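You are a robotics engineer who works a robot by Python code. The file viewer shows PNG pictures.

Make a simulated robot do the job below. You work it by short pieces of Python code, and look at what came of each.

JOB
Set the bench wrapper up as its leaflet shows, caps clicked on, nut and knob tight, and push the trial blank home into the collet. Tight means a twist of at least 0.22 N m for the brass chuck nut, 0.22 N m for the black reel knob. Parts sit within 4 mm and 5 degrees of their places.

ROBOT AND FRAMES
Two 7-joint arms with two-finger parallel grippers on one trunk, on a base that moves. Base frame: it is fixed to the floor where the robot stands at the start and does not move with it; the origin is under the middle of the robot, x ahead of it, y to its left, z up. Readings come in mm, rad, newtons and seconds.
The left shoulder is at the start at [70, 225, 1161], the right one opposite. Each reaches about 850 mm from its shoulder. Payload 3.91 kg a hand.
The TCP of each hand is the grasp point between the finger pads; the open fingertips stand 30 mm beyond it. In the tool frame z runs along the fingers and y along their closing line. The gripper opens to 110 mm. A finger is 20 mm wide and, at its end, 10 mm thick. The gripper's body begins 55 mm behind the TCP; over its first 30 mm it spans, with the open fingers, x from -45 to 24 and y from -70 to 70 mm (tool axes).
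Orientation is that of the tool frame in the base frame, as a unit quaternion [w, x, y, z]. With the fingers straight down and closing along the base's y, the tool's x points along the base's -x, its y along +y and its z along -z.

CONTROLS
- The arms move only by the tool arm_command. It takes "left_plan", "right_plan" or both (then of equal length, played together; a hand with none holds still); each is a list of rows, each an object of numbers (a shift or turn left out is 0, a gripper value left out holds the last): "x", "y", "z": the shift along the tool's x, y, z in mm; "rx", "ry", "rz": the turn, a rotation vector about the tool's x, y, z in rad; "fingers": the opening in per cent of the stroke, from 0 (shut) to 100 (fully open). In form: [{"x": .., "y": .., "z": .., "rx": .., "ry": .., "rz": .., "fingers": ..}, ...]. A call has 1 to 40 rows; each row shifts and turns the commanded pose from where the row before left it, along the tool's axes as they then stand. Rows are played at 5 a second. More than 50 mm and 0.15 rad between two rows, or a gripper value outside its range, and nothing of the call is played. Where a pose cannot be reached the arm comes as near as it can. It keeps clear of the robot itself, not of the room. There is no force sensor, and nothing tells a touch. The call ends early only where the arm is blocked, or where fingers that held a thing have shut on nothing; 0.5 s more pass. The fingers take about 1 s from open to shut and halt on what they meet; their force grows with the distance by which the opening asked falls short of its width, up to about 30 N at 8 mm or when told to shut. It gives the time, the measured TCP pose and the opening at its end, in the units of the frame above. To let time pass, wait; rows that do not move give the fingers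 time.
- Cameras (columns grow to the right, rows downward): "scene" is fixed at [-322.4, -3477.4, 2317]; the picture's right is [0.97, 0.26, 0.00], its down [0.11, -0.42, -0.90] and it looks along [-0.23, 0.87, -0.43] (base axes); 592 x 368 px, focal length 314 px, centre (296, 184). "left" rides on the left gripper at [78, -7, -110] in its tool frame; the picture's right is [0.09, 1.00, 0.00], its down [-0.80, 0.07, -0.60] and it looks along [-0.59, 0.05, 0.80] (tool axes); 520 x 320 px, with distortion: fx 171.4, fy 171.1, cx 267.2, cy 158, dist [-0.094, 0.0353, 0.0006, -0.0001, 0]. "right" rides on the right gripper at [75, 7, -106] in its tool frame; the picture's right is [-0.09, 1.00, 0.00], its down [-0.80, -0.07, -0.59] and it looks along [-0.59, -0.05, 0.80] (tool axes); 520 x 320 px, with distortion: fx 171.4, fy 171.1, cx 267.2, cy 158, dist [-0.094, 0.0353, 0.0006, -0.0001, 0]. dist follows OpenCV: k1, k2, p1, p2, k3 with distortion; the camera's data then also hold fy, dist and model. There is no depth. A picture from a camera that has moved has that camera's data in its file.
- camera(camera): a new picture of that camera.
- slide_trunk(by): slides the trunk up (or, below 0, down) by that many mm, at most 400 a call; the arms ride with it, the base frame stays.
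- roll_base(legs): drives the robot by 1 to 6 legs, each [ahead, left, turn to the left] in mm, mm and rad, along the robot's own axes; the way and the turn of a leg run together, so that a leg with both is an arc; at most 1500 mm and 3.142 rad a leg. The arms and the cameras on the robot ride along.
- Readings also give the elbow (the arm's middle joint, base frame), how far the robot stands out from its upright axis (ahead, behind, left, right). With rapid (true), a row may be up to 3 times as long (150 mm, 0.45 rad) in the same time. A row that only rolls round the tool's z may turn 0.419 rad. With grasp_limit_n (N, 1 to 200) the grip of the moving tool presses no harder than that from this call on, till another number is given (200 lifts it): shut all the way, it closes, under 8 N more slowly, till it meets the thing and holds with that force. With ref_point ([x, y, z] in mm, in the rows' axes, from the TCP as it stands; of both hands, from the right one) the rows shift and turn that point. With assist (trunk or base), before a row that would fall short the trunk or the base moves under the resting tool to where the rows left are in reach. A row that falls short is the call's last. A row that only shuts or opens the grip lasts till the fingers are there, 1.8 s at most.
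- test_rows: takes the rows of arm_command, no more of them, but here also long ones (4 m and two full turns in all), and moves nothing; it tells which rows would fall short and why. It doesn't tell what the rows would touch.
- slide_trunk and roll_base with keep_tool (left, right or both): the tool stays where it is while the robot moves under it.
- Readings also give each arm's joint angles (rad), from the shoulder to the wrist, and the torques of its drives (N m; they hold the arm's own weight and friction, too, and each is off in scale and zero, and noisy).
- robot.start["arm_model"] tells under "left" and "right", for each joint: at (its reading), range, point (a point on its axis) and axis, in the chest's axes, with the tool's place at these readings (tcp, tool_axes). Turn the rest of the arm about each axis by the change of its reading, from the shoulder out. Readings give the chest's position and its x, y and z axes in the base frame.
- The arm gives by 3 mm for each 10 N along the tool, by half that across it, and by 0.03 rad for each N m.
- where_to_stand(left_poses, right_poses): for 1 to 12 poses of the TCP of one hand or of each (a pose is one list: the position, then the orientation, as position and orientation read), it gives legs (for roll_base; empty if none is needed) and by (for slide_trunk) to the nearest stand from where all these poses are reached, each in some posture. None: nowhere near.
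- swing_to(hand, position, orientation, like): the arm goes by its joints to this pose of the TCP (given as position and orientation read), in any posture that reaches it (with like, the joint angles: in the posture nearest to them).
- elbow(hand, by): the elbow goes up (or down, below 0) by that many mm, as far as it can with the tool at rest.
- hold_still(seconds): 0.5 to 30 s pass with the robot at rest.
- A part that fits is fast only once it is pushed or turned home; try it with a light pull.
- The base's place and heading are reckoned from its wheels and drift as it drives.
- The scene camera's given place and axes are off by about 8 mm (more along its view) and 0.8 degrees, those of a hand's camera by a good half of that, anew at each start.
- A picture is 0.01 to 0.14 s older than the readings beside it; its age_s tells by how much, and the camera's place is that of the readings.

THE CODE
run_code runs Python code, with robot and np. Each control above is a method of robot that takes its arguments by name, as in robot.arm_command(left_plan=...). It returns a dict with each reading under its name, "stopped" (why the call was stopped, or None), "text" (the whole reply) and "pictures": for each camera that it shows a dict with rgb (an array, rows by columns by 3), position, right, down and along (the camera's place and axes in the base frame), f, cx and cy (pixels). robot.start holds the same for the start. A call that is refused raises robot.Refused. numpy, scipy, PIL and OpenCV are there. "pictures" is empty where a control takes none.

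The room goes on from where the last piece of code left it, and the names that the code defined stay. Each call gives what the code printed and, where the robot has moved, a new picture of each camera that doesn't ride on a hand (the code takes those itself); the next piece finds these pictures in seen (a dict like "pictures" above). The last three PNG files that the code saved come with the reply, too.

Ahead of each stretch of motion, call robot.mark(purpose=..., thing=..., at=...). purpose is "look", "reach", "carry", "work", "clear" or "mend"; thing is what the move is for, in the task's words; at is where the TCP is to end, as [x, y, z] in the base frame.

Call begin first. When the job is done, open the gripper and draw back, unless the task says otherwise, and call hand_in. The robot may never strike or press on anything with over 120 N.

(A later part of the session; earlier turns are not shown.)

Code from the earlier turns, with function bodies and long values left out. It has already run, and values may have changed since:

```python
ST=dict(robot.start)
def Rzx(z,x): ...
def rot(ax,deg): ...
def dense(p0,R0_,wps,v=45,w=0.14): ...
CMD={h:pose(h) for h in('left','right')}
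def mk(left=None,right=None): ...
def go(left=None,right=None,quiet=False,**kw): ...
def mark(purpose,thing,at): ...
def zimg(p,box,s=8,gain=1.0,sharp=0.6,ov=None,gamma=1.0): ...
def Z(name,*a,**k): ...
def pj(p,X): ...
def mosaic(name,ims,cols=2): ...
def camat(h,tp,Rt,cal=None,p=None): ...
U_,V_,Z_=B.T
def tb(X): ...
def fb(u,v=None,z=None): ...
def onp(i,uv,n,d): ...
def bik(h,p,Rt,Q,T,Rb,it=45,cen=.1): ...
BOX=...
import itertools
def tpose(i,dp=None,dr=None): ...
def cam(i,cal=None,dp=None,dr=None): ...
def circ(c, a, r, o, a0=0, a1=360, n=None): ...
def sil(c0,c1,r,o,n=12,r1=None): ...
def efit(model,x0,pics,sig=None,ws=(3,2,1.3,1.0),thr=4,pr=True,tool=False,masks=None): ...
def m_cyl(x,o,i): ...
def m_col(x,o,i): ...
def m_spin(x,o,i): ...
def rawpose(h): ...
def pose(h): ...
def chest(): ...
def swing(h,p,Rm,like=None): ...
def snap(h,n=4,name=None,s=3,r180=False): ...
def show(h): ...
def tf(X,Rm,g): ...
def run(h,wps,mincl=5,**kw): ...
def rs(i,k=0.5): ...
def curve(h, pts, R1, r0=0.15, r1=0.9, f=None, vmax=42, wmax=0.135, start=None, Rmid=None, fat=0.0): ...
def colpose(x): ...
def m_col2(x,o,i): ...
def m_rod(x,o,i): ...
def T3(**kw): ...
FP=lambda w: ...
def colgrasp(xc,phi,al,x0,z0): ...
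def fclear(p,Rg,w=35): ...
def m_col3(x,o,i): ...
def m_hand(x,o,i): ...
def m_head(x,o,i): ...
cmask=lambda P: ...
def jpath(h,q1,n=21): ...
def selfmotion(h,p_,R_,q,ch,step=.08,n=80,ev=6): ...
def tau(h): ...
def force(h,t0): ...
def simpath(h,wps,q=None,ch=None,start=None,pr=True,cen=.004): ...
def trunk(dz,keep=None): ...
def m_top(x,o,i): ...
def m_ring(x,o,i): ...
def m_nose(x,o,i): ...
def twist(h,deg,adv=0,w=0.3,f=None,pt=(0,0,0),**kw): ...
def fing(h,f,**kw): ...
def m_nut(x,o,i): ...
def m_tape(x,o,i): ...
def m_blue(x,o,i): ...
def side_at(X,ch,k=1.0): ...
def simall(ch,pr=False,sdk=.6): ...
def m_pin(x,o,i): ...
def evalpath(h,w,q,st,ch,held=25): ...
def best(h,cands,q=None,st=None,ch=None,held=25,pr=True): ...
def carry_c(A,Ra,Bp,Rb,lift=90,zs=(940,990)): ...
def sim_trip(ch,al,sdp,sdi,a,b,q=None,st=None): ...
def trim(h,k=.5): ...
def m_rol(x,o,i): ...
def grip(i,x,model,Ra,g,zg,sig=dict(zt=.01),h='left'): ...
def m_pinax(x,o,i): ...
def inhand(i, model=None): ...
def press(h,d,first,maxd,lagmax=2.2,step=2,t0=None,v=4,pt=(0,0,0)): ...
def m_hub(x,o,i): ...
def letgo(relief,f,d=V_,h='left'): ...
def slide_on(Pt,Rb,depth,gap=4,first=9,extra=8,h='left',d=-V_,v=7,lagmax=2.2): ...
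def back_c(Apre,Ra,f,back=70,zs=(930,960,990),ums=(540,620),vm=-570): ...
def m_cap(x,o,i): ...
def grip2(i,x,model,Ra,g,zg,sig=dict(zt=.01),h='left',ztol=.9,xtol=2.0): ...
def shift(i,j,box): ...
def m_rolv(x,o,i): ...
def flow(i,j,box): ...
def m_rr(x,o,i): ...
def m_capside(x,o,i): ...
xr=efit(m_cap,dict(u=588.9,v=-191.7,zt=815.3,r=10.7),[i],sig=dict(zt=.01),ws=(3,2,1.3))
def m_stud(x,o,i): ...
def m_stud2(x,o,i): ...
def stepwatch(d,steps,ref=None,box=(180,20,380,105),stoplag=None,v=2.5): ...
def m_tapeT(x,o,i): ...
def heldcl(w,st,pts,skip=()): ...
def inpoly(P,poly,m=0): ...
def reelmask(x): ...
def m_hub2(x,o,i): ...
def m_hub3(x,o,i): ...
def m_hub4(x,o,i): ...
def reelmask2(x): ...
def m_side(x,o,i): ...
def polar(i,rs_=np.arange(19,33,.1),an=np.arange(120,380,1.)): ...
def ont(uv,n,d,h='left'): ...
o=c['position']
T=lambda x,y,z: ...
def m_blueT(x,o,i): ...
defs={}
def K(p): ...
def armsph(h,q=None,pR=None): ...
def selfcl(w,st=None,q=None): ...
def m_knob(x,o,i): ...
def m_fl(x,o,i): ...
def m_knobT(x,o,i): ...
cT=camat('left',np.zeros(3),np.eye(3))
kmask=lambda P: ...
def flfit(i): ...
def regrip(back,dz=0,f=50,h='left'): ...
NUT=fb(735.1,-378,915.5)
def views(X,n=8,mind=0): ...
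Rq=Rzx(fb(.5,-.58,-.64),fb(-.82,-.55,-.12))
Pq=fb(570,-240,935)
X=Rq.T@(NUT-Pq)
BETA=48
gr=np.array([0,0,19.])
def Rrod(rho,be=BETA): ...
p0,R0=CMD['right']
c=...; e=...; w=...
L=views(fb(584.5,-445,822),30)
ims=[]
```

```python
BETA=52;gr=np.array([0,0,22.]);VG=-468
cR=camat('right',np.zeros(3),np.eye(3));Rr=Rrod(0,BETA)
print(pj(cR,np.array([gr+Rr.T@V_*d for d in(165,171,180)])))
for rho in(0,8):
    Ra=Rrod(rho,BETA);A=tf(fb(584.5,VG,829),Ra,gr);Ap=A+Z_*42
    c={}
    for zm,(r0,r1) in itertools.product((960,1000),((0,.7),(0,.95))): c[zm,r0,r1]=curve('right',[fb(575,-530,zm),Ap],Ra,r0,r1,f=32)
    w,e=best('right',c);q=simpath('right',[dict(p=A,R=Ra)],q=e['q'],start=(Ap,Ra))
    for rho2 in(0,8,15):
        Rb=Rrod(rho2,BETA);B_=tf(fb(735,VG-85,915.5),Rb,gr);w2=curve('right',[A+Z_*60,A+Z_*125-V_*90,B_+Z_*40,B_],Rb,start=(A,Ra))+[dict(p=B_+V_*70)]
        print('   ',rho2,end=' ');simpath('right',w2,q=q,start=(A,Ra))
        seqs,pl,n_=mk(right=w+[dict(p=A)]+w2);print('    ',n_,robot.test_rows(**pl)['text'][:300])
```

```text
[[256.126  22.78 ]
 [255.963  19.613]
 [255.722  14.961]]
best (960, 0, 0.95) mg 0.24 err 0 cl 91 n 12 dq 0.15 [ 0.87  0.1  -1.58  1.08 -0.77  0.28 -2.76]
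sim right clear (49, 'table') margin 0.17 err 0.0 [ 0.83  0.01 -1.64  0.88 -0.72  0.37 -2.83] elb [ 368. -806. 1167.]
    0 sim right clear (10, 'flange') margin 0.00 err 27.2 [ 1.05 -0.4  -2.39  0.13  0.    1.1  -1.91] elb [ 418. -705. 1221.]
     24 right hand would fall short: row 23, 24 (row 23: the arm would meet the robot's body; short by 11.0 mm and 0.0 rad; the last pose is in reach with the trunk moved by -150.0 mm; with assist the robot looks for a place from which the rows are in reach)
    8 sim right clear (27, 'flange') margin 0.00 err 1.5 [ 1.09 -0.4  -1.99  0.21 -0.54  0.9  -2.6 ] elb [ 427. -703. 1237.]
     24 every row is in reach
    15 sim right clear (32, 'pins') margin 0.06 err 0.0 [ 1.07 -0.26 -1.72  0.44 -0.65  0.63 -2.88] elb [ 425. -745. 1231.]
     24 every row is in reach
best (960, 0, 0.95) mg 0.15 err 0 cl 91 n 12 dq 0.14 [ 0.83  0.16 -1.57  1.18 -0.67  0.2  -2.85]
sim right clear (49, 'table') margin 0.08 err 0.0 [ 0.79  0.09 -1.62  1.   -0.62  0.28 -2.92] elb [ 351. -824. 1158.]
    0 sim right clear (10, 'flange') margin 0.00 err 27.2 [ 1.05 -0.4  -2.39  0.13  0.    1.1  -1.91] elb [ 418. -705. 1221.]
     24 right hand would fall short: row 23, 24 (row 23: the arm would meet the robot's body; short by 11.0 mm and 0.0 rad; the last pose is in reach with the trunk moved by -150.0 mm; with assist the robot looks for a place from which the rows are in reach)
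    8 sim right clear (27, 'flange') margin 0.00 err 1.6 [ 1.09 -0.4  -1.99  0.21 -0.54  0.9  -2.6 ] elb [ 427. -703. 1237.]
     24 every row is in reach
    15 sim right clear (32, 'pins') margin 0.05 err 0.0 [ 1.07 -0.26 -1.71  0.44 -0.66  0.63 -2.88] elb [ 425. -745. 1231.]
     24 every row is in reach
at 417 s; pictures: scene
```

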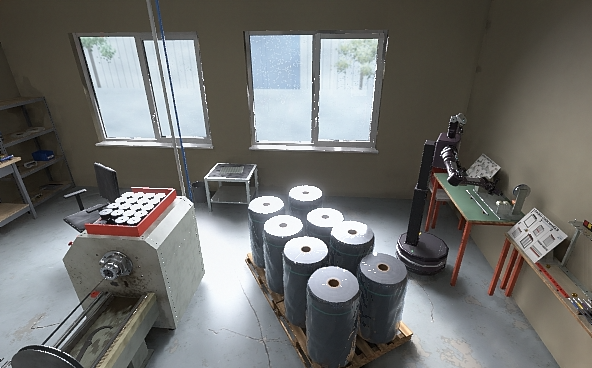

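```python
T0,Rc=chest()
for dz in(-50,-90,-130):
    ch=(T0+Z_*dz,Rc);print('dz',dz)
    q=np.array(ST['left_joint angles'])[None]
    for s in np.linspace(0,1,8): q,e,mg,P,pp,RR=bik('left',*CMD['left'],q,T0+Z_*dz*s,Rc,it=8,cen=.004)
    print('  left',q.round(2),mg,e)
    Ra=Rrod(6,BETA);A=tf(fb(584.5,VG,829),Ra,gr);Ap=A+Z_*42;st=(p0+Z_*dz,R0)
    q=simpath('right',curve('right',[fb(575,-530,950),Ap],Ra,0,.95,start=st)+[dict(p=A)],ch=ch,start=st)
    for rho2 in(8,15,22):
        Rb=Rrod(rho2,BETA);B_=tf(fb(735,VG-85,915.5),Rb,gr);w2=curve('right',[A+Z_*60,A+Z_*125-V_*90,B_+Z_*40,B_],Rb,start=(A,Ra))+[dict(p=B_+V_*85)]
        print('   ',rho2,end=' ');simpath('right',w2,q=q,start=(A,Ra),ch=ch)
```

```text
dz -50
  left [[-0.07  1.88 -1.53  2.12  0.81  0.16  2.49]] [0.39] [0.]
sim right clear (49, 'table') margin 0.20 err 0.0 [ 0.85  0.16 -1.58  1.19 -0.69  0.21 -2.8 ] elb [ 354. -849. 1123.]
    8 sim right clear (27, 'flange') margin 0.13 err 0.0 [ 1.17 -0.27 -1.67  0.5  -0.79  0.63 -2.76] elb [ 437. -747. 1208.]
    15 sim right clear (32, 'pins') margin 0.10 err 0.0 [ 1.13 -0.15 -1.59  0.71 -0.72  0.47 -2.83] elb [ 427. -780. 1193.]
    22 sim right clear (31, 'pins') margin 0.04 err 0.0 [ 1.09 -0.07 -1.56  0.84 -0.64  0.37 -2.9 ] elb [ 416. -801. 1181.]
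dz -90
  left [[-0.07  2.03 -1.54  2.23  0.83  0.19  2.52]] [0.284] [0.]
sim right clear (49, 'table') margin 0.28 err 0.0 [ 0.89  0.21 -1.53  1.33 -0.74  0.16 -2.73] elb [ 353. -866. 1094.]
    8 sim right clear (27, 'flange') margin 0.19 err 0.0 [ 1.22 -0.18 -1.57  0.68 -0.85  0.53 -2.72] elb [ 438. -776. 1179.]
    15 sim right clear (32, 'pins') margin 0.15 err 0.0 [ 1.17 -0.08 -1.53  0.85 -0.78  0.4  -2.78] elb [ 428. -801. 1165.]
    22 sim right clear (31, 'pins') margin 0.09 err 0.0 [ 1.13 -0.01 -1.51  0.97 -0.7   0.31 -2.85] elb [ 416. -819. 1153.]
dz -130
  left [[-0.07  2.18 -1.55  2.32  0.85  0.24  2.57]] [0.189] [0.]
sim right clear (49, 'table') margin 0.36 err 0.0 [ 0.94  0.25 -1.49  1.44 -0.79  0.12 -2.65] elb [ 355. -879. 1066.]
    8 sim right clear (27, 'flange') margin 0.25 err 0.0 [ 1.26 -0.12 -1.51  0.81 -0.9   0.48 -2.67] elb [ 439. -794. 1152.]
    15 sim right clear (32, 'pins') margin 0.20 err 0.0 [ 1.22 -0.04 -1.47  0.95 -0.83  0.36 -2.72] elb [ 429. -816. 1139.]
    22 sim right clear (31, 'pins') margin 0.14 err 0.0 [ 1.18  0.02 -1.46  1.07 -0.75  0.27 -2.79] elb [ 418. -832. 1126.]
at 417 s; pictures: none, as the robot has not moved
```

```python
Ra=Rrod(6,BETA);A=tf(fb(584.5,VG,829.5),Ra,gr);Ap=A+Z_*40
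mark('reach','trial blank',A)
trunk(-90,'left')
w=curve('right',[fb(578,-540,925),Ap],Ra,0,.85,f=32);w,e=best('right',{0:w});assert e['cl']>20 and e['err']<3
ptsF=np.array([[x_,y_,30.] for x_ in(-10,10) for y_ in(-66,66)]);print(heldcl(w,CMD['right'],ptsF,('table',)))
run('right',w)
j=snap('right');i=snap('left')
```

```text
chest z 1368.7 -> 1278.1
best 0 mg 0.35 err 0 cl 66 n 12 dq 0.12 [ 0.93  0.25 -1.47  1.45 -0.8   0.12 -2.65]
(27, 'rol2')
sim right clear (66, 'rol2') margin 0.36 err 0.0 [ 0.94  0.25 -1.49  1.45 -0.79  0.13 -2.65] elb [ 354. -878. 1105.]
right at [ 581.5 -487.2  882.6] err [-1.6 -1.8 -0.4] rot err [1. 2. 0.] open 32.0 
   q [ 0.929  0.26  -1.477  1.464 -0.799  0.11  -2.646] tau [11.66 -2.28  7.63  4.13  1.24  0.32 -0.02] elbow [ 356. -878. 1104.]
pic 148 right
pic 149 left
at 423 s; pictures: scene, r.png, l.png
```

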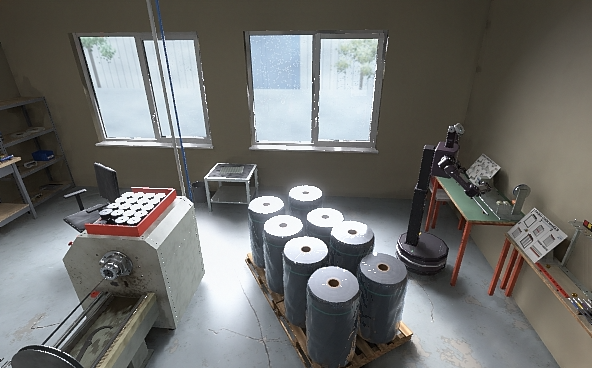

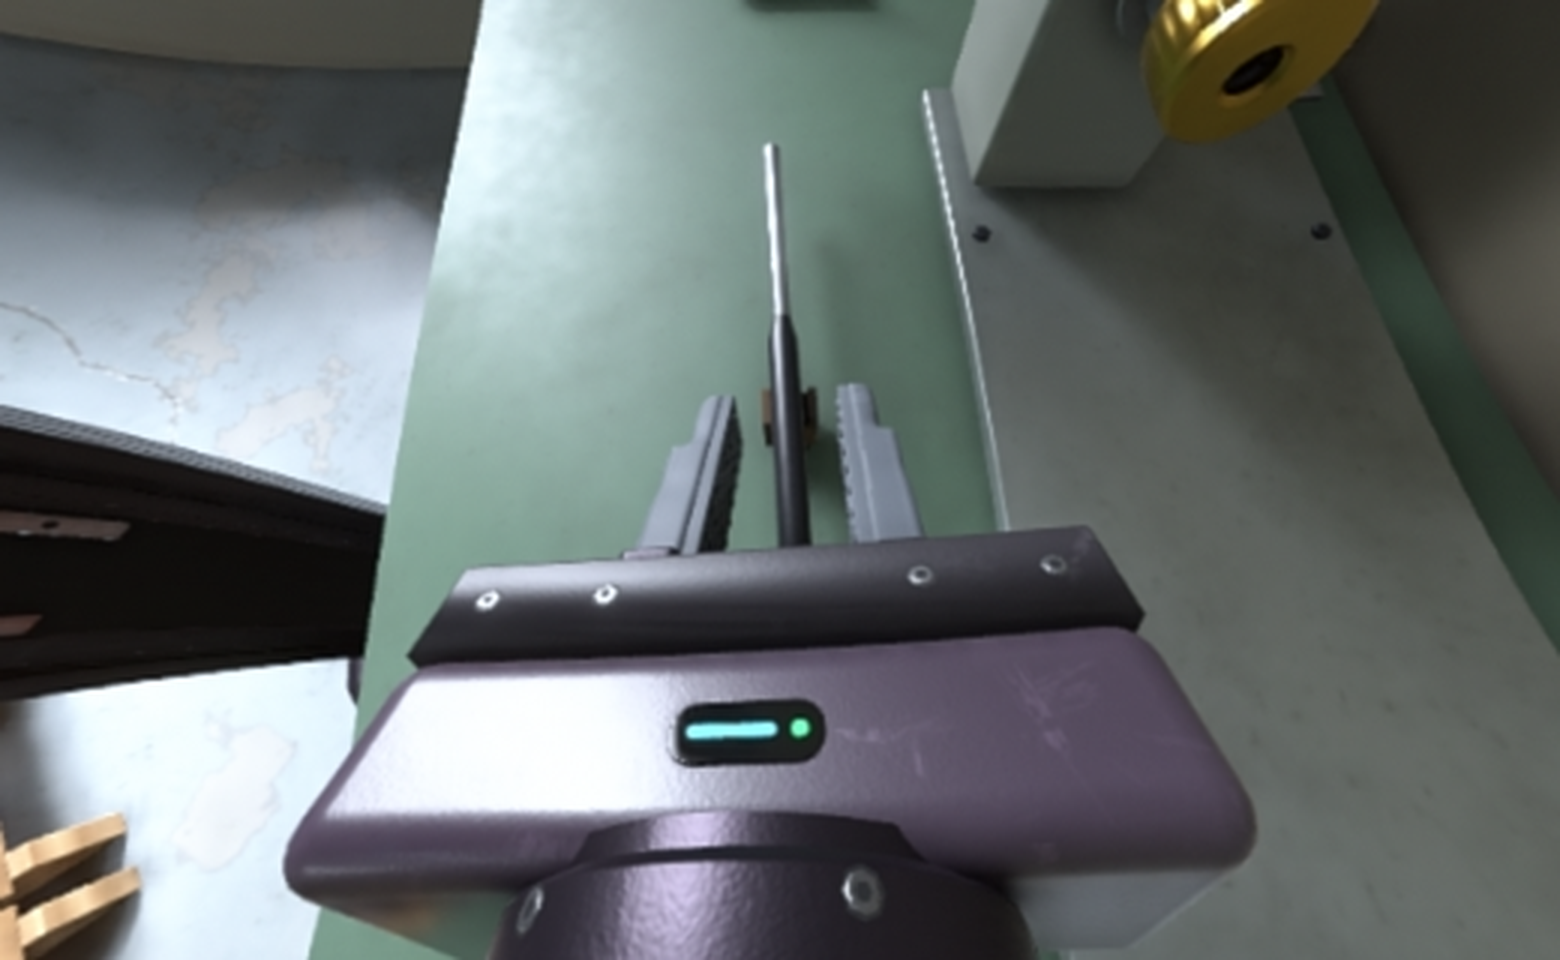

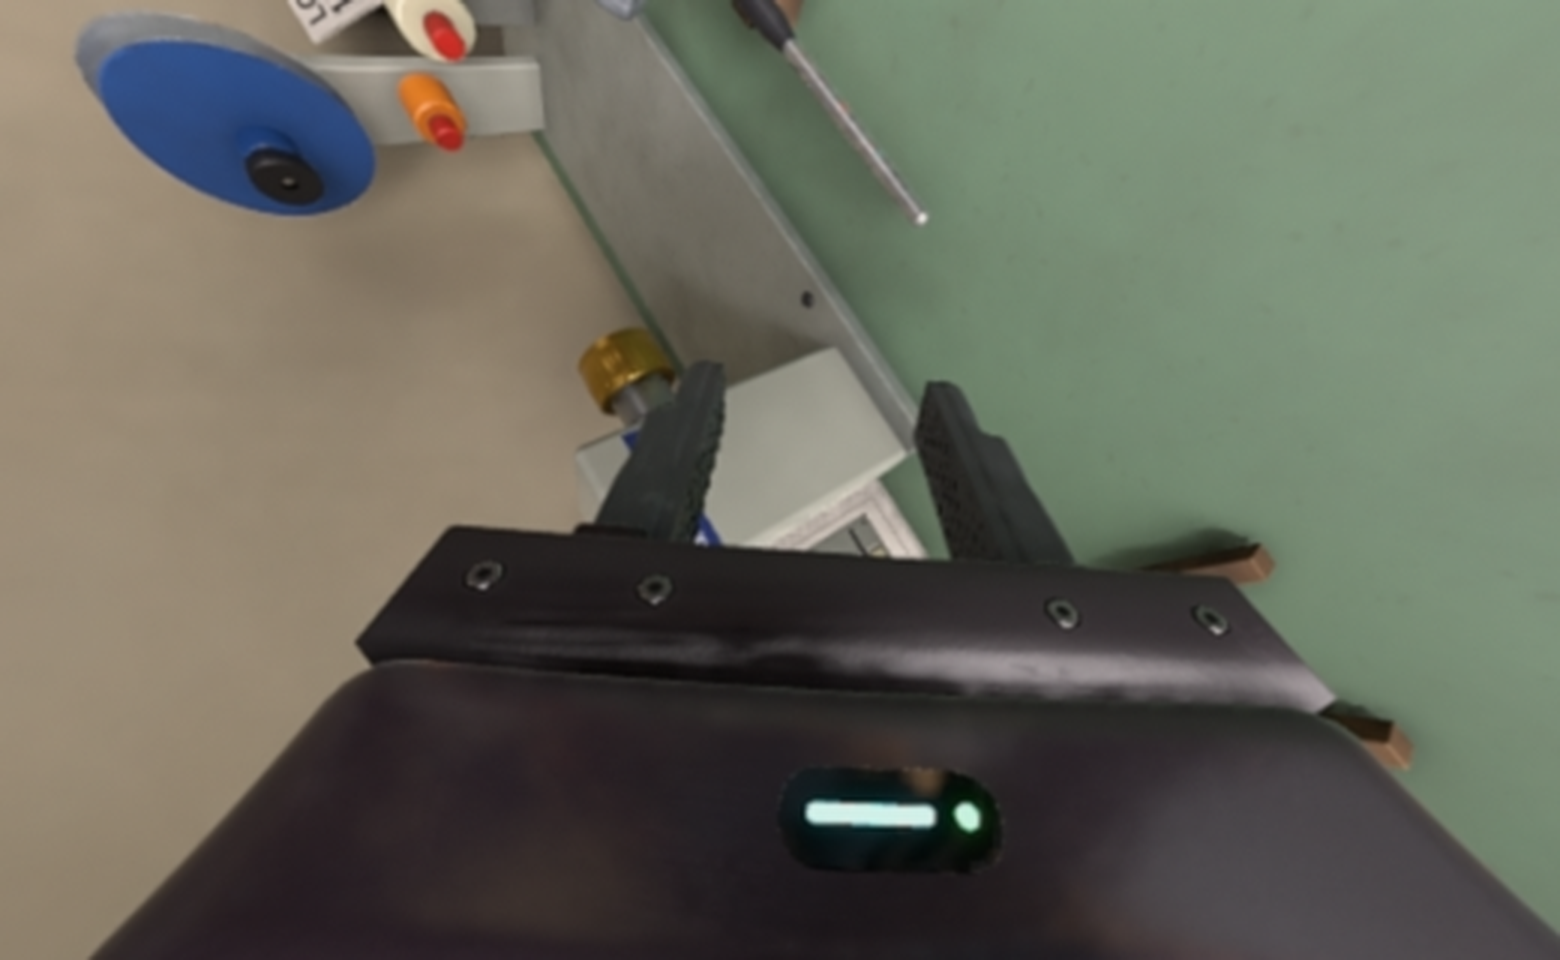

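```python
def m_rod2(x,o,i):
    f=lambda v:fb(x['u']+x['su']*(v+468),v,x['z']+x['sz']*(v+468))
    return sil(f(-310),f(-400),x['r1'],o,24)+sil(f(-424),f(-520),x['r'],o,30)
xr=efit(m_rod2,dict(u=584.5,z=830,su=0,sz=0,r1=3.5,r=6),[148,149],sig=dict(su=.01,sz=.002),ws=(3,2,1.3,1))
xr0=efit(m_rod2,xr,[50,51,37,39,62,64],sig=dict(su=.01,sz=.002),ws=(3,2,1.3,1))
print('tip',tb(onp(148,(256.7,47.8),Z_,xr['z']+2)),'rest',tb(onp(148,(256,142),Z_,830)),tb(onp(148,(256,130),Z_,830)))
print('nut hole',tb(onp(148,(418,23.5),V_,-371)))
Z('a.png',148,(220,35,310,190),6,1.1,ov=[(pj(cam(148),k_),'magenta') for k_ in m_rod2(xr,cam(148)['position'],148)])
o=cam(148)['position']
Z('b.png',148,(370,0,470,60),10,1.4,ov=[(pj(cam(148),circ(fb(735.1,v,915.5),V_,r,o)),'magenta') for v,r in((-372.8,8.5),(-371,6.5),(-372.8,22))])
```

```text
Traceback (most recent call last):
  File "code164", line 4, in <module>
    xr=efit(m_rod2,dict(u=584.5,z=830,su=0,sz=0,r1=3.5,r=6),[148,149],sig=dict(su=.01,sz=.002),ws=(3,2,1.3,1))
  File "code27", line 23, in efit
    cams={i:(camat(PICS[i]['hand'],np.zeros(3),np.eye(3)) if tool else cam(i)) for i in pics};ims={i:PICS[i]['rgb'].astype(np.float32) for i in pics};gm={i:gmask(i) for i in pics}
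                                                                       ~~~^^^
  File "code26", line 29, in cam
    def cam(i,cal=None,dp=None,dr=None): return camat(PICS[i]['hand'],*tpose(i,dp,dr),cal,PICS[i])
                                                                       ~~~~~^^^^^^^^^
  File "code26", line 26, in tpose
    if '_R' not in p: p['_R']=ortho(Rc(p))
                                    ~~^^^
TypeError: 'numpy.ndarray' object is not callable
at 423 s; pictures: none, as the robot has not moved
```

```python
bad=[k for k in defs if not callable(globals().get(k))];print(bad,[defs[k] for k in bad])
exec(defs['Rc'][-1][1])
xr=efit(m_rod2,dict(u=584.5,z=830,su=0,sz=0,r1=3.5,r=6),[148,149],sig=dict(su=.01,sz=.002),ws=(3,2,1.3,1))
xr0=efit(m_rod2,xr,[50,51,37,39,62,64],sig=dict(su=.01,sz=.002),ws=(3,2,1.3,1))
print('tip',tb(onp(148,(256.7,47.8),Z_,xr['z']+2)),'rest',tb(onp(148,(256,142),Z_,830)),tb(onp(148,(256,130),Z_,830)))
print('nut hole',tb(onp(148,(418,23.5),V_,-371)))
Z('a.png',148,(220,35,310,190),6,1.1,ov=[(pj(cam(148),k_),'magenta') for k_ in m_rod2(xr,cam(148)['position'],148)])
o=cam(148)['position']
Z('b.png',148,(370,0,470,60),10,1.4,ov=[(pj(cam(148),circ(fb(735.1,v,915.5),V_,r,o)),'magenta') for v,r in((-372.8,8.5),(-371,6.5),(-372.8,22))])
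```

```text
['Rc', 'zz'] [[(2, "def Rc(p): return np.array([p['right'],p['down'],p['along']],float).T\n")], [(14, 'def zz(box,s,x,y): return (box[0]+(x+.5)/s-.5,box[1]+(y+.5)/s-.5)\n')]]
u=585.16(0.07) z=830.90(0.35) su=-0.01(0.00) sz=0.01(0.00) r1=-0.00(0.04) r=4.75(0.07) | 148:n92,0.11 149:n48,0.01
u=584.19(0.03) z=827.33(0.10) su=-0.00(0.00) sz=-0.00(0.00) r1=0.00(0.01) r=6.05(0.02) | 50:n101,0.15 51:n77,0.17 37:n99,0.12 39:n55,0.12 62:n61,0.09 64:n6,1.00
tip [ 583.061 -305.298  832.899] rest [ 576.558 -453.141  830.   ] [ 577.166 -437.39   830.   ]
nut hole [ 736.757 -371.     913.74 ]
at 423 s; pictures: a.png, b.png
```

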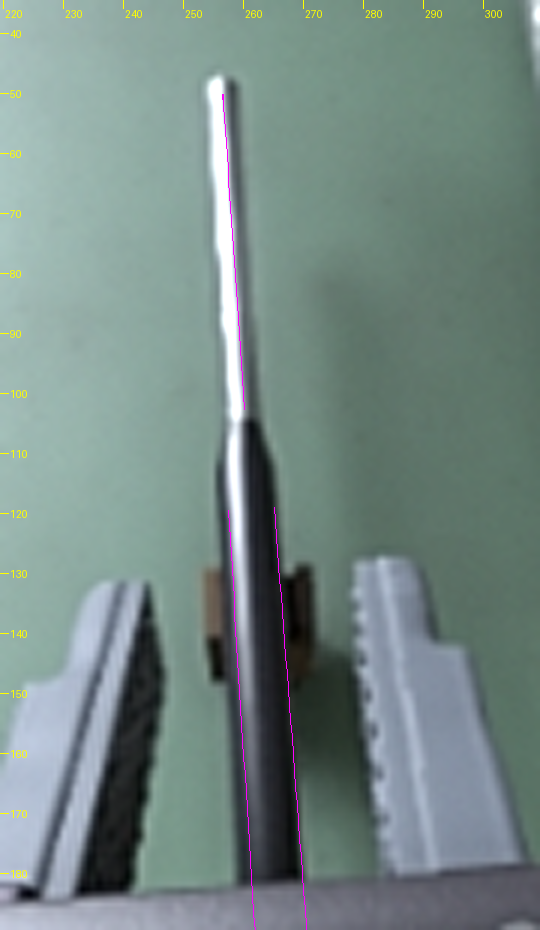

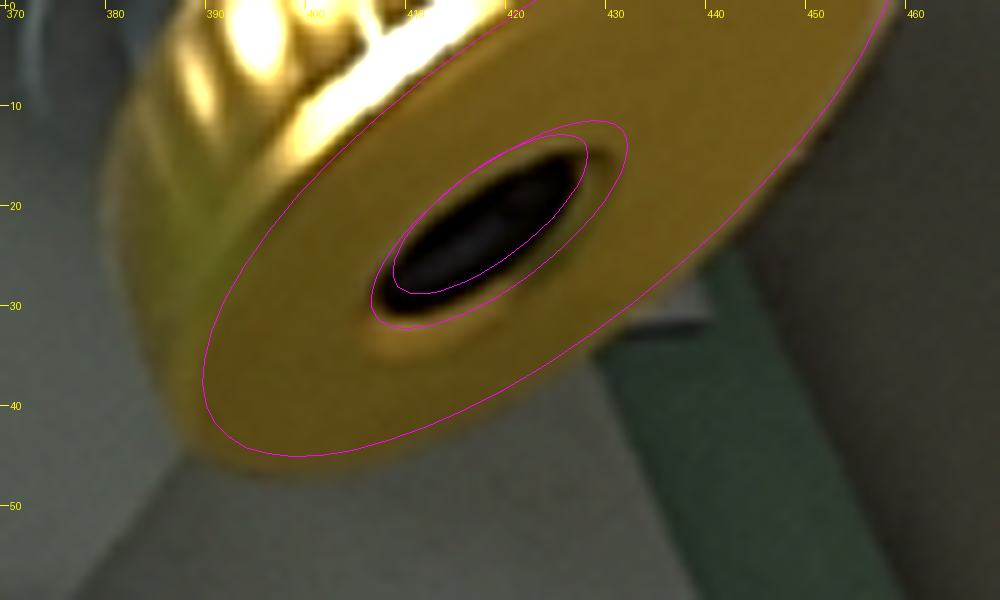

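```python
for z in(827.5,830.5):
    print([tb(onp(148,uv,Z_,z)).round(1) for uv in((264.5,180),(260.5,120),(256.6,50),(256.5,47.3))])
Z('a.png',149,(235,0,325,85),10,1.2,ov=[(pj(cam(149),np.array([fb(584,v,z) for v in np.linspace(-303,-460,20)])),col) for z,col in((827.5,'cyan'),(830.5,'magenta'))])
Z('b.png',147,(95,105,255,190),8,1.0,ov=[(pj(cam(147),np.array([fb(584,v,z) for v in np.linspace(-303,-740,20)])),col) for z,col in((827.5,'cyan'),(830.5,'magenta'))])
```

```text
[array([ 584.3, -498.9,  827.5]), array([ 583.3, -422.6,  827.5]), array([ 582.8, -303.4,  827.5]), array([ 582.9, -297.9,  827.5])]
[array([ 584.2, -499.4,  830.5]), array([ 583.3, -424.2,  830.5]), array([ 582.8, -306.9,  830.5]), array([ 582.8, -301.4,  830.5])]
at 423 s; pictures: a.png, b.png
```

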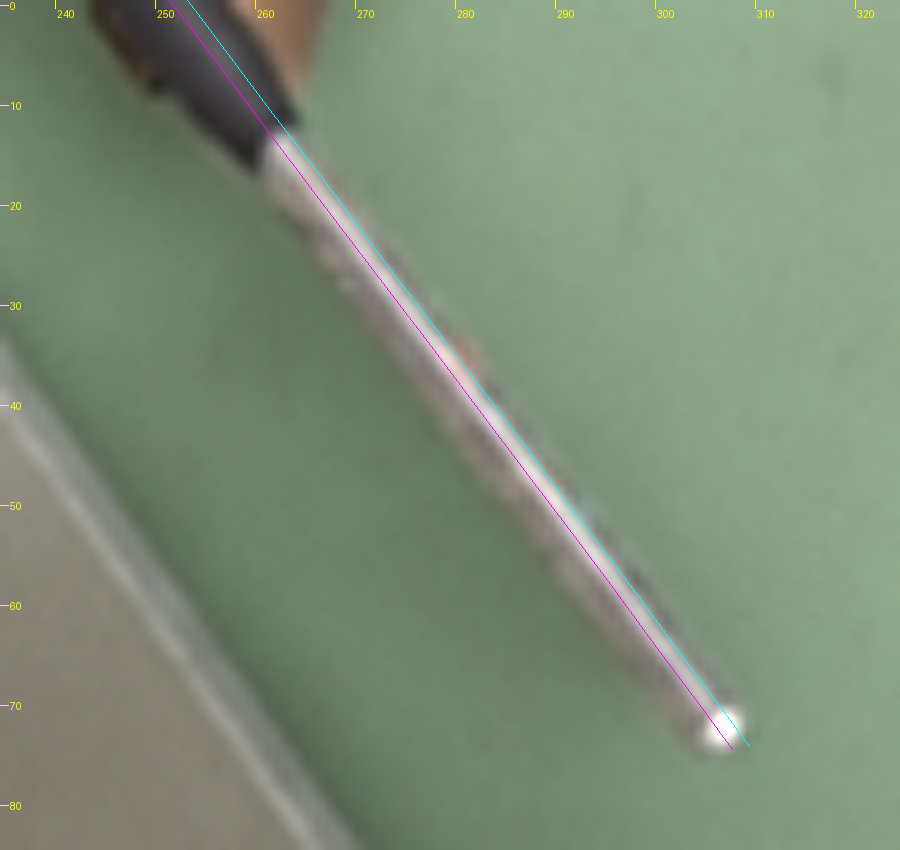

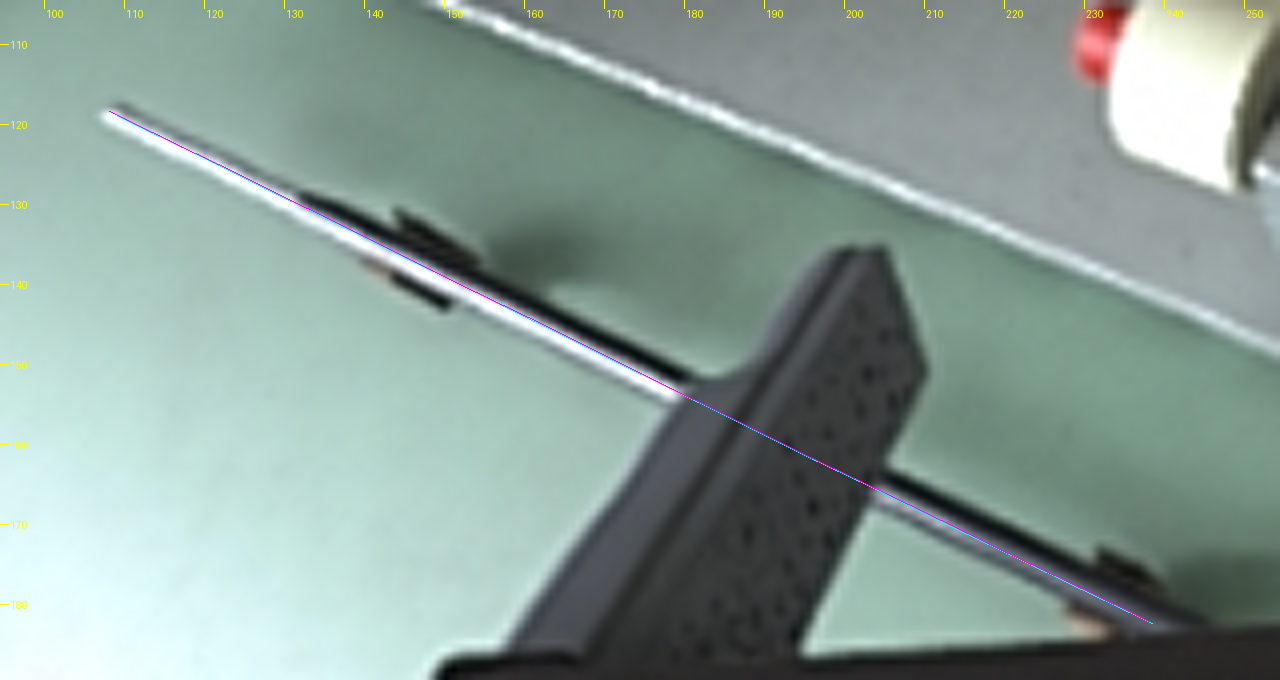

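```python
VG=-471;rs(148,.6);A=tf(fb(583.7,VG,830.7),Ra,gr)
run('right',[dict(p=A+Z_*6,R=Ra,v=17),dict(p=A,v=3.1)])
j=snap('right',s=0);tp,tR=tpose(j);print('grip pt',tb(tp+tR@gr),'corner',tb(tp+tR@[10,0,30]))
Z('a.png',j,(210,5,320,190),5,1.1,ov=[(pj(cR,np.array([gr+Rr.T@V_*d for d in np.linspace(-40,170,20)])),'magenta')])
```

```text
sim right clear (50, 'table') margin 0.27 err 0.0 [ 0.89  0.23 -1.52  1.34 -0.75  0.16 -2.73] elb [ 351. -867. 1095.]
right at [ 582.2 -488.   845.9] err [-0.   0.3  1.7] rot err [-1.  2. -2.] open 32.0 
   q [ 0.894  0.229 -1.522  1.356 -0.75   0.147 -2.721] tau [11.21 -3.1   7.08  3.82  1.23  0.33 -0.04] elbow [ 354. -867. 1090.]
pic 150 right
grip pt [ 583.862 -471.238  831.66 ] corner [ 583.546 -458.772  834.574]
at 424 s; pictures: scene, a.png
```

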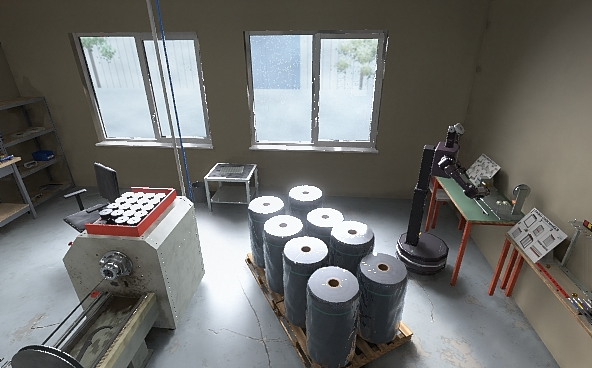

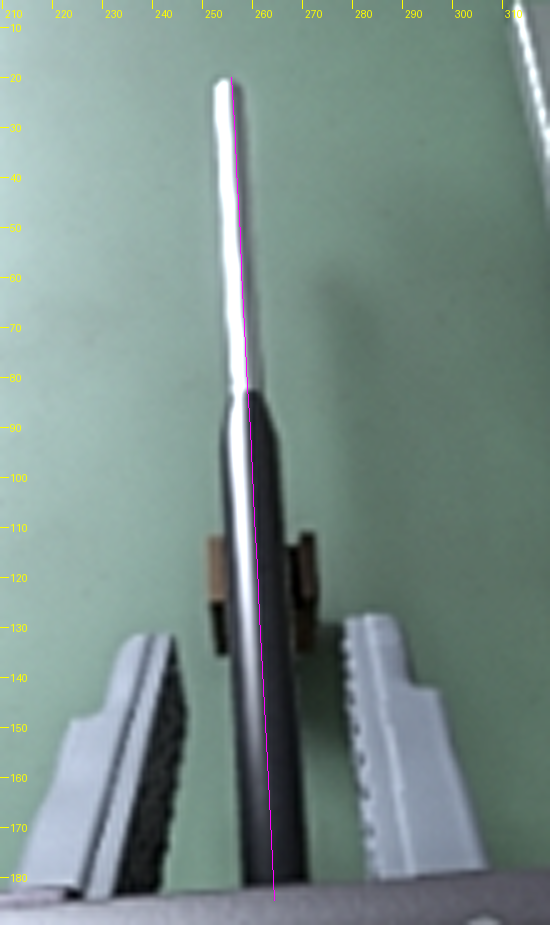

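```python
X1=T3(p148=(256.5,47.3),p150=(255.2,20.2));X2=T3(p148=(259.8,104.7),p150=(258.7,82.6));print(X1,X2)
assert X1[0][2]>827
go(right=[dict(f=0),dict()],quiet=True);ja=snap('right',s=0);ia=snap('left',s=0);print(ST['right_opening']);t0=tau('right');PA=tpose(ja)
Rb=Rrod(12,BETA);mark('carry','trial blank',tf(fb(735.5,-380-169,915.3),Rb,gr))
go(right=[dict(p=CMD['right'][0]+Z_*6,v=6),dict(p=CMD['right'][0]+Z_*18,v=12)])
jb=snap('right',s=0);ib=snap('left',s=0);force('right',t0);PB=tpose(jb);print(tb(PB[0])-tb(PA[0]))
mosaic('a.png',[zimg(k_,(210,5,320,190),5,1.1) for k_ in(ja,jb)])
mv=lambda X:PB[0]+PB[1]@PA[1].T@(X-PA[0])
line=np.array([fb(584,v,830.8) for v in np.linspace(-303,-460,20)])
mosaic('b.png',[zimg(ia,(225,0,315,85),8,1.2,ov=[(pj(cam(ia),line),'magenta')]),zimg(ib,(225,0,315,85),8,1.2,ov=[(pj(cam(ib),np.array([mv(X) for X in line])),'magenta')])])
```

```text
(array([ 582.7, -306.5,  834.8]), array([0.1, 0.1])) (array([ 583.2, -406.9,  837.9]), array([0.1, 0.1]))
pic 151 right
pic 152 left
12.4
right at [ 581.3 -490.1  863. ] err [-1.  -1.7  0.8] rot err [ 7. -1. -1.] open 12.5 
   q [ 0.908  0.253 -1.504  1.417 -0.764  0.133 -2.688] tau [12.64 -3.47  8.22  4.34  1.52  0.38 -0.01] elbow [ 352. -874. 1097.]
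pic 153 right
pic 154 left
   push (u,v,z) [3.3 2.  1.8] twist [-0.07  0.03  0.1 ]
[-1.878 -0.721 16.15 ]
at 426 s; pictures: scene, a.png, b.png
```

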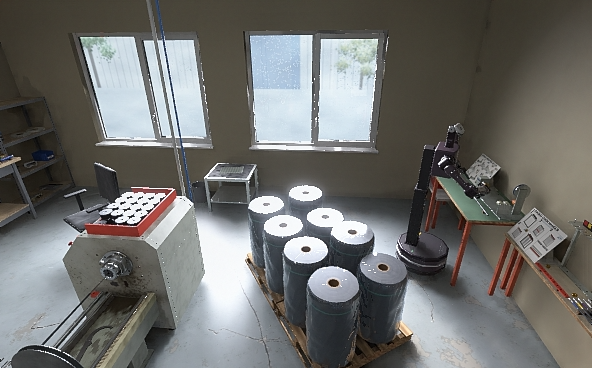

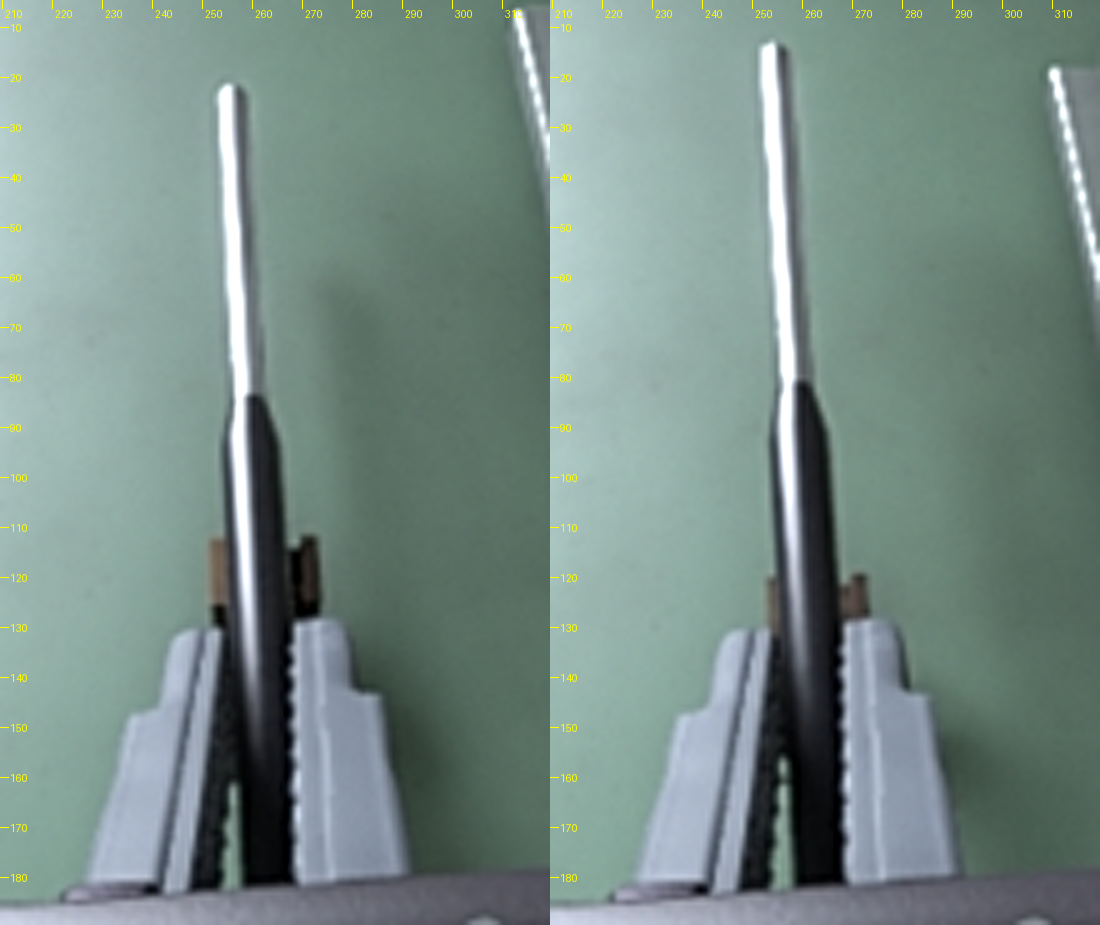

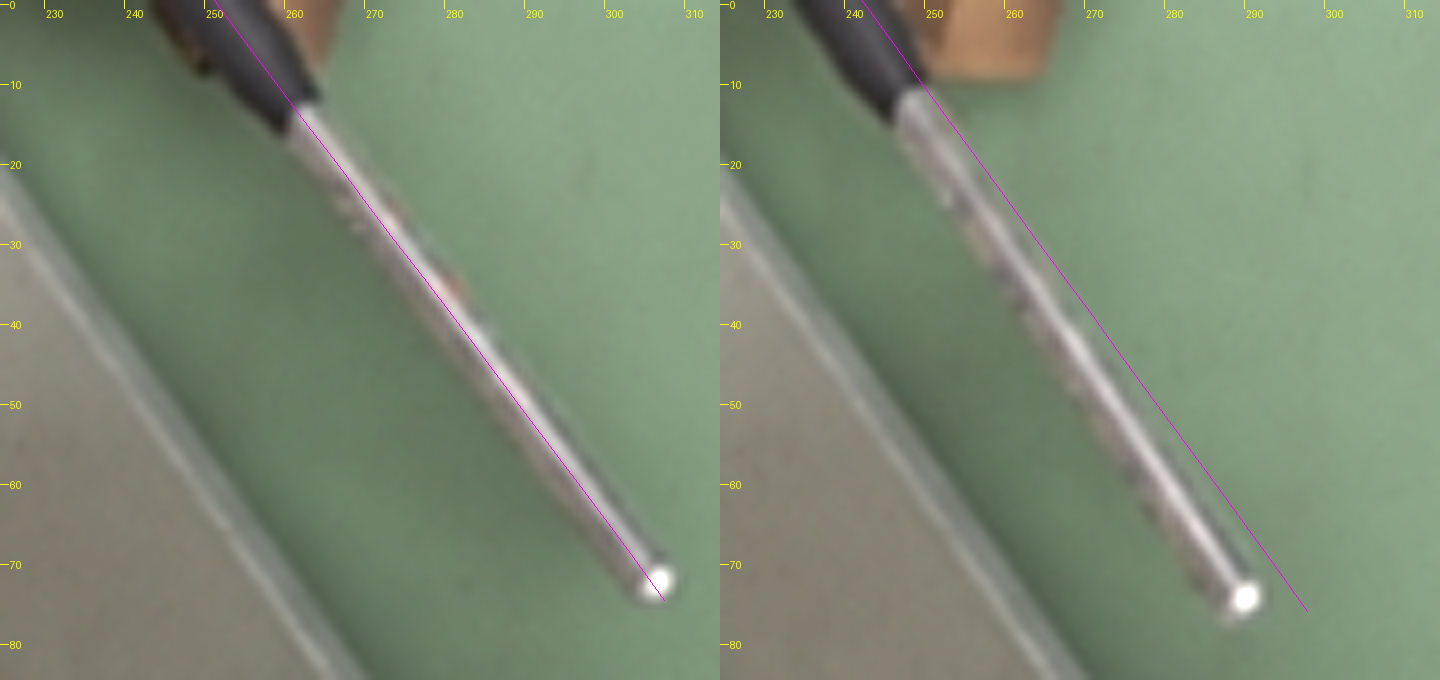

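```python
Ta=T3(p151=(255.7,22.5),p152=(306.3,72.5));Tb=T3(p153=(254.2,14.3),p154=(289.5,74.7));Sa=T3(p151=(258.7,83.8),p152=(262,14.3));Sb=T3(p153=(258,81),p154=(248.3,12.5));print(Ta,Tb,Sa,Sb)
ga,gb_=tb(PA[0]+PA[1]@gr),tb(PB[0]+PB[1]@gr);print(ga,gb_)
sl=((Tb[0][2]-Ta[0][2])-(Sb[0][2]-Sa[0][2]))/(Ta[0][1]-Sa[0][1]);print('slope',sl,'zero lift at v',Sa[0][1]-(Sb[0][2]-Sa[0][2])/sl)
L=views(fb(584.5,-760,830),12);print([(a[0],a[1]) for a in L]);ims=[]
for _,i_,uv,_h,_s in L[:6]:
    ov=[(pj(cam(i_),np.array([fb(570,v,831),fb(599,v,831)])),col) for v,col in((-700,'lime'),(-740,'cyan'),(-780,'magenta'),(-810,'yellow'))]
    ims.append(zimg(i_,(int(uv[0])-80,int(uv[1])-60,int(uv[0])+80,int(uv[1])+60),3,1.2,ov=ov))
mosaic('a.png',ims,3)
```

```text
(array([ 582.9, -305.2,  832.6]), array([0.3, 0.3])) (array([ 580.4, -306.5,  860.6]), array([0.3, 0.3])) (array([ 583. , -403.2,  833.1]), array([0.1, 0.1])) (array([ 580.8, -403.8,  854.3]), array([0.1, 0.1]))
[ 583.729 -471.224  833.113] [ 581.839 -471.867  849.361]
slope 0.06938775510204151 zero lift at v -708.7294117647018
[(166, 11), (172, 12), (190, 8), (202, 10), (228, 7), (284, 9), (287, 46), (289, 54), (289, 56), (341, 90), (341, 92), (342, 78)]
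at 426 s; pictures: a.png
```

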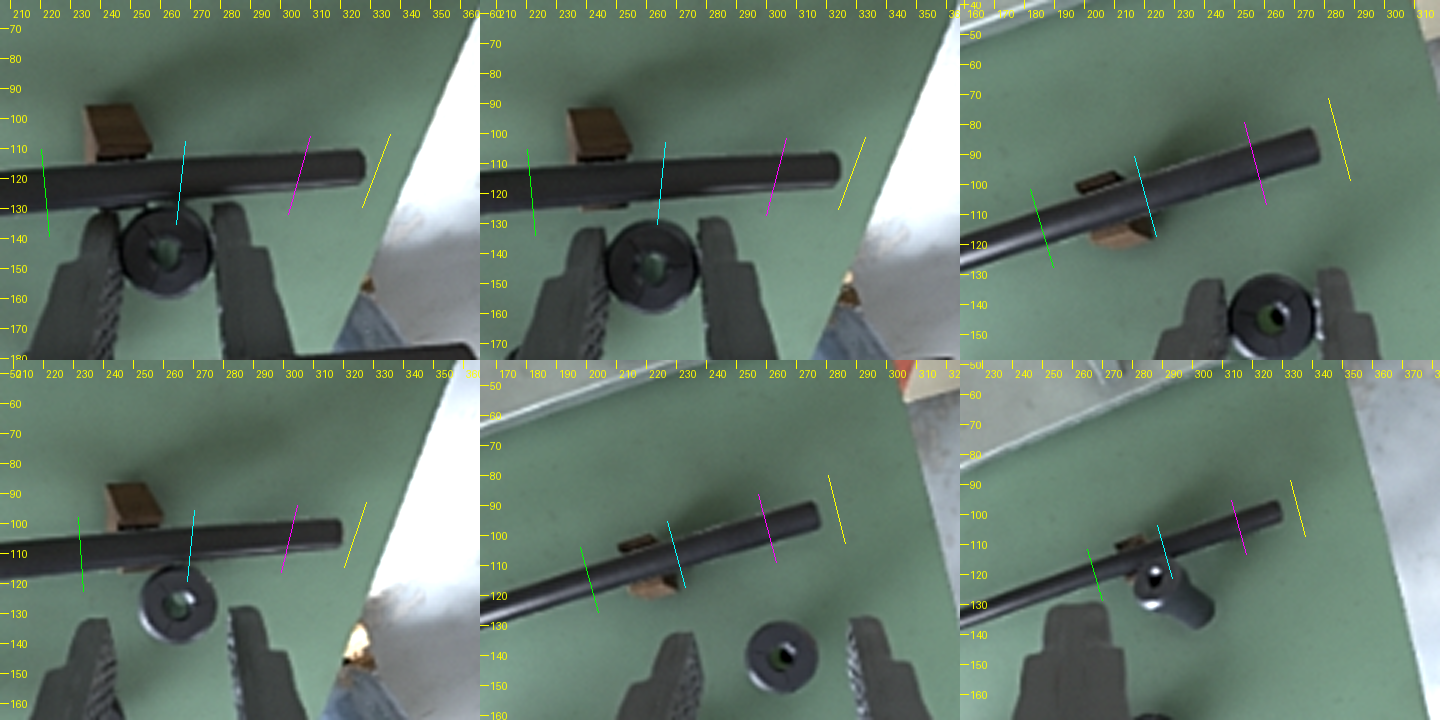

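```python
gr=np.array([0,0,19.]);VG2=-577
bx=np.array([[x_,y_,z_] for x_ in np.linspace(-45,24,5) for y_ in np.linspace(-70,70,9) for z_ in(-55,-70,-85,-105)])
def cyld(Tb_,u,z,r,v0,v1): return np.hypot(np.maximum(0,np.hypot(Tb_[:,0]-u,Tb_[:,2]-z)-r),np.maximum(0,np.maximum(v0-Tb_[:,1],Tb_[:,1]-v1))).min()
def bodycl(p_,R_):
    X=tb(p_+bx@R_.T);return np.array([cyld(X,855.6,1034,66,-735,-706),cyld(X,707.5,897,25,-730,-694),cyld(X,760.4,897,25,-730,-694)])
for be in(25,33,40):
    Ra2=Rrod(8,be);A2=tf(fb(584.3,VG2,831.5),Ra2,gr)
    print('beta',be,end=' ');q=simpath('right',[dict(p=A),dict(p=A2,R=Ra2)])
    for rho2 in(15,22,30):
        Rb=Rrod(rho2,be);B_=tf(fb(735,VG2-82,915.5),Rb,gr);w2=curve('right',[A2+Z_*60,A2+Z_*125-V_*90,B_+Z_*30,B_],Rb,0.05,.6,start=(A2,Ra2))+[dict(p=B_+V_*85)]
        print('   ',rho2,np.min([bodycl(p_,R_) for p_,R_,f_ in dense(A2,Ra2,[dict(w_,v=8) for w_ in w2])],0).round(),end=' ');simpath('right',w2,q=q,start=(A2,Ra2))
```

```text
beta 25 sim right clear (50, 'table') margin 0.28 err 0.0 [ 1.08  0.33 -1.59  1.55 -0.96 -0.2  -2.54] elb [ 361. -905. 1143.]
    15 [11. 34. 48.] sim right clear (10, 'flange') margin 0.23 err 0.0 [ 1.31  0.05 -1.54  1.07 -1.01  0.01 -2.66] elb [ 426. -841. 1202.]
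    22 [20. 30. 50.] sim right clear (22, 'flange') margin 0.21 err 0.0 [ 1.26  0.13 -1.53  1.22 -0.9  -0.11 -2.69] elb [ 412. -864. 1189.]
    30 [28. 25. 52.] sim right clear (30, 'rol2') margin 0.15 err 0.0 [ 1.21  0.22 -1.53  1.35 -0.76 -0.23 -2.76] elb [ 394. -883. 1175.]
beta 33 sim right clear (50, 'table') margin 0.28 err 0.0 [ 1.04  0.39 -1.56  1.53 -0.89 -0.07 -2.64] elb [ 344. -917. 1135.]
    15 [11. 23. 37.] sim right clear (8, 'flange') margin 0.16 err 0.0 [ 1.28  0.09 -1.53  1.05 -0.94  0.15 -2.72] elb [ 419. -852. 1193.]
    22 [20. 19. 39.] sim right clear (19, 'flange') margin 0.13 err 0.0 [ 1.23  0.18 -1.52  1.19 -0.84  0.04 -2.77] elb [ 403. -873. 1181.]
    30 [26. 15. 41.] sim right clear (23, 'rol2') margin 0.07 err 0.0 [ 1.17  0.25 -1.51  1.32 -0.71 -0.06 -2.84] elb [ 385. -891. 1167.]
beta 40 sim right clear (50, 'table') margin 0.28 err 0.0 [ 1.    0.42 -1.55  1.49 -0.83  0.06 -2.72] elb [ 333. -922. 1128.]
    15 [11. 14. 27.] sim right clear (6, 'flange') margin 0.11 err 0.0 [ 1.25  0.11 -1.53  1.01 -0.9   0.28 -2.78] elb [ 414. -857. 1186.]
    22 [20. 10. 29.] sim right clear (16, 'flange') margin 0.07 err 0.0 [ 1.2   0.19 -1.51  1.14 -0.8   0.18 -2.83] elb [ 398. -877. 1174.]
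    30 [26.  5. 32.] sim right clear (16, 'rol2') margin 0.01 err 0.0 [ 1.15  0.27 -1.5   1.26 -0.67  0.1  -2.91] elb [ 381. -893. 1161.]
at 426 s; pictures: none, as the robot has not moved
```

```python
BETA=28;Ra2=Rrod(8,BETA);A2=tf(fb(584.2,VG2,832),Ra2,gr);Rr=Rrod(0,BETA)
mark('mend','trial blank',A2)
d=PA[0]-PB[0];p0=CMD['right'][0]
go(right=[dict(p=p0+d*[1,1,.4]),dict(p=p0+d-Z_*.5,v=5.5),dict(f=28)])
k_=snap('right',1,s=0);rs(k_,.6)
run('right',curve('right',[(CMD['right'][0]+A2)/2+Z_*4,A2],Ra2,0,1,vmax=26))
j=snap('right',s=0);tp,tR=tpose(j);print('grip pt',tb(tp+tR@gr))
i=snap('left',s=0)
mosaic('a.png',[zimg(j,(210,0,320,190),4,1.1,ov=[(pj(cR,np.array([gr+Rr.T@V_*d for d in np.linspace(-40,100,20)])),'magenta')]),zimg(i,(225,0,315,85),8,1.2,ov=[(pj(cam(i),line),'magenta')])])
```

```text
right at [ 583.9 -487.5  846.6] err [-0.2  0.1  1.1] rot err [-4.  1.  1.] open 28.7 
   q [ 0.899  0.225 -1.525  1.354 -0.747  0.147 -2.717] tau [11.31 -2.34  7.34  3.86  1.11  0.34 -0.05] elbow [ 353. -866. 1098.]
pic 155 right
sim right clear (56, 'table') margin 0.29 err 0.0 [ 1.07  0.36 -1.58  1.54 -0.93 -0.15 -2.58] elb [ 354. -910. 1141.]
right at [ 582.4 -585.7  848. ] err [ 0.6  0.2 -0.6] rot err [1. 5. 4.] open 28.7 
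   q [ 1.052  0.354 -1.566  1.548 -0.944 -0.162 -2.583] tau [12.3  -1.58  7.63  2.89  0.87  0.04  0.06] elbow [ 355. -906. 1135.]
pic 156 right
grip pt [ 584.274 -576.878  831.292]
pic 157 left
at 429 s; pictures: scene, a.png
```

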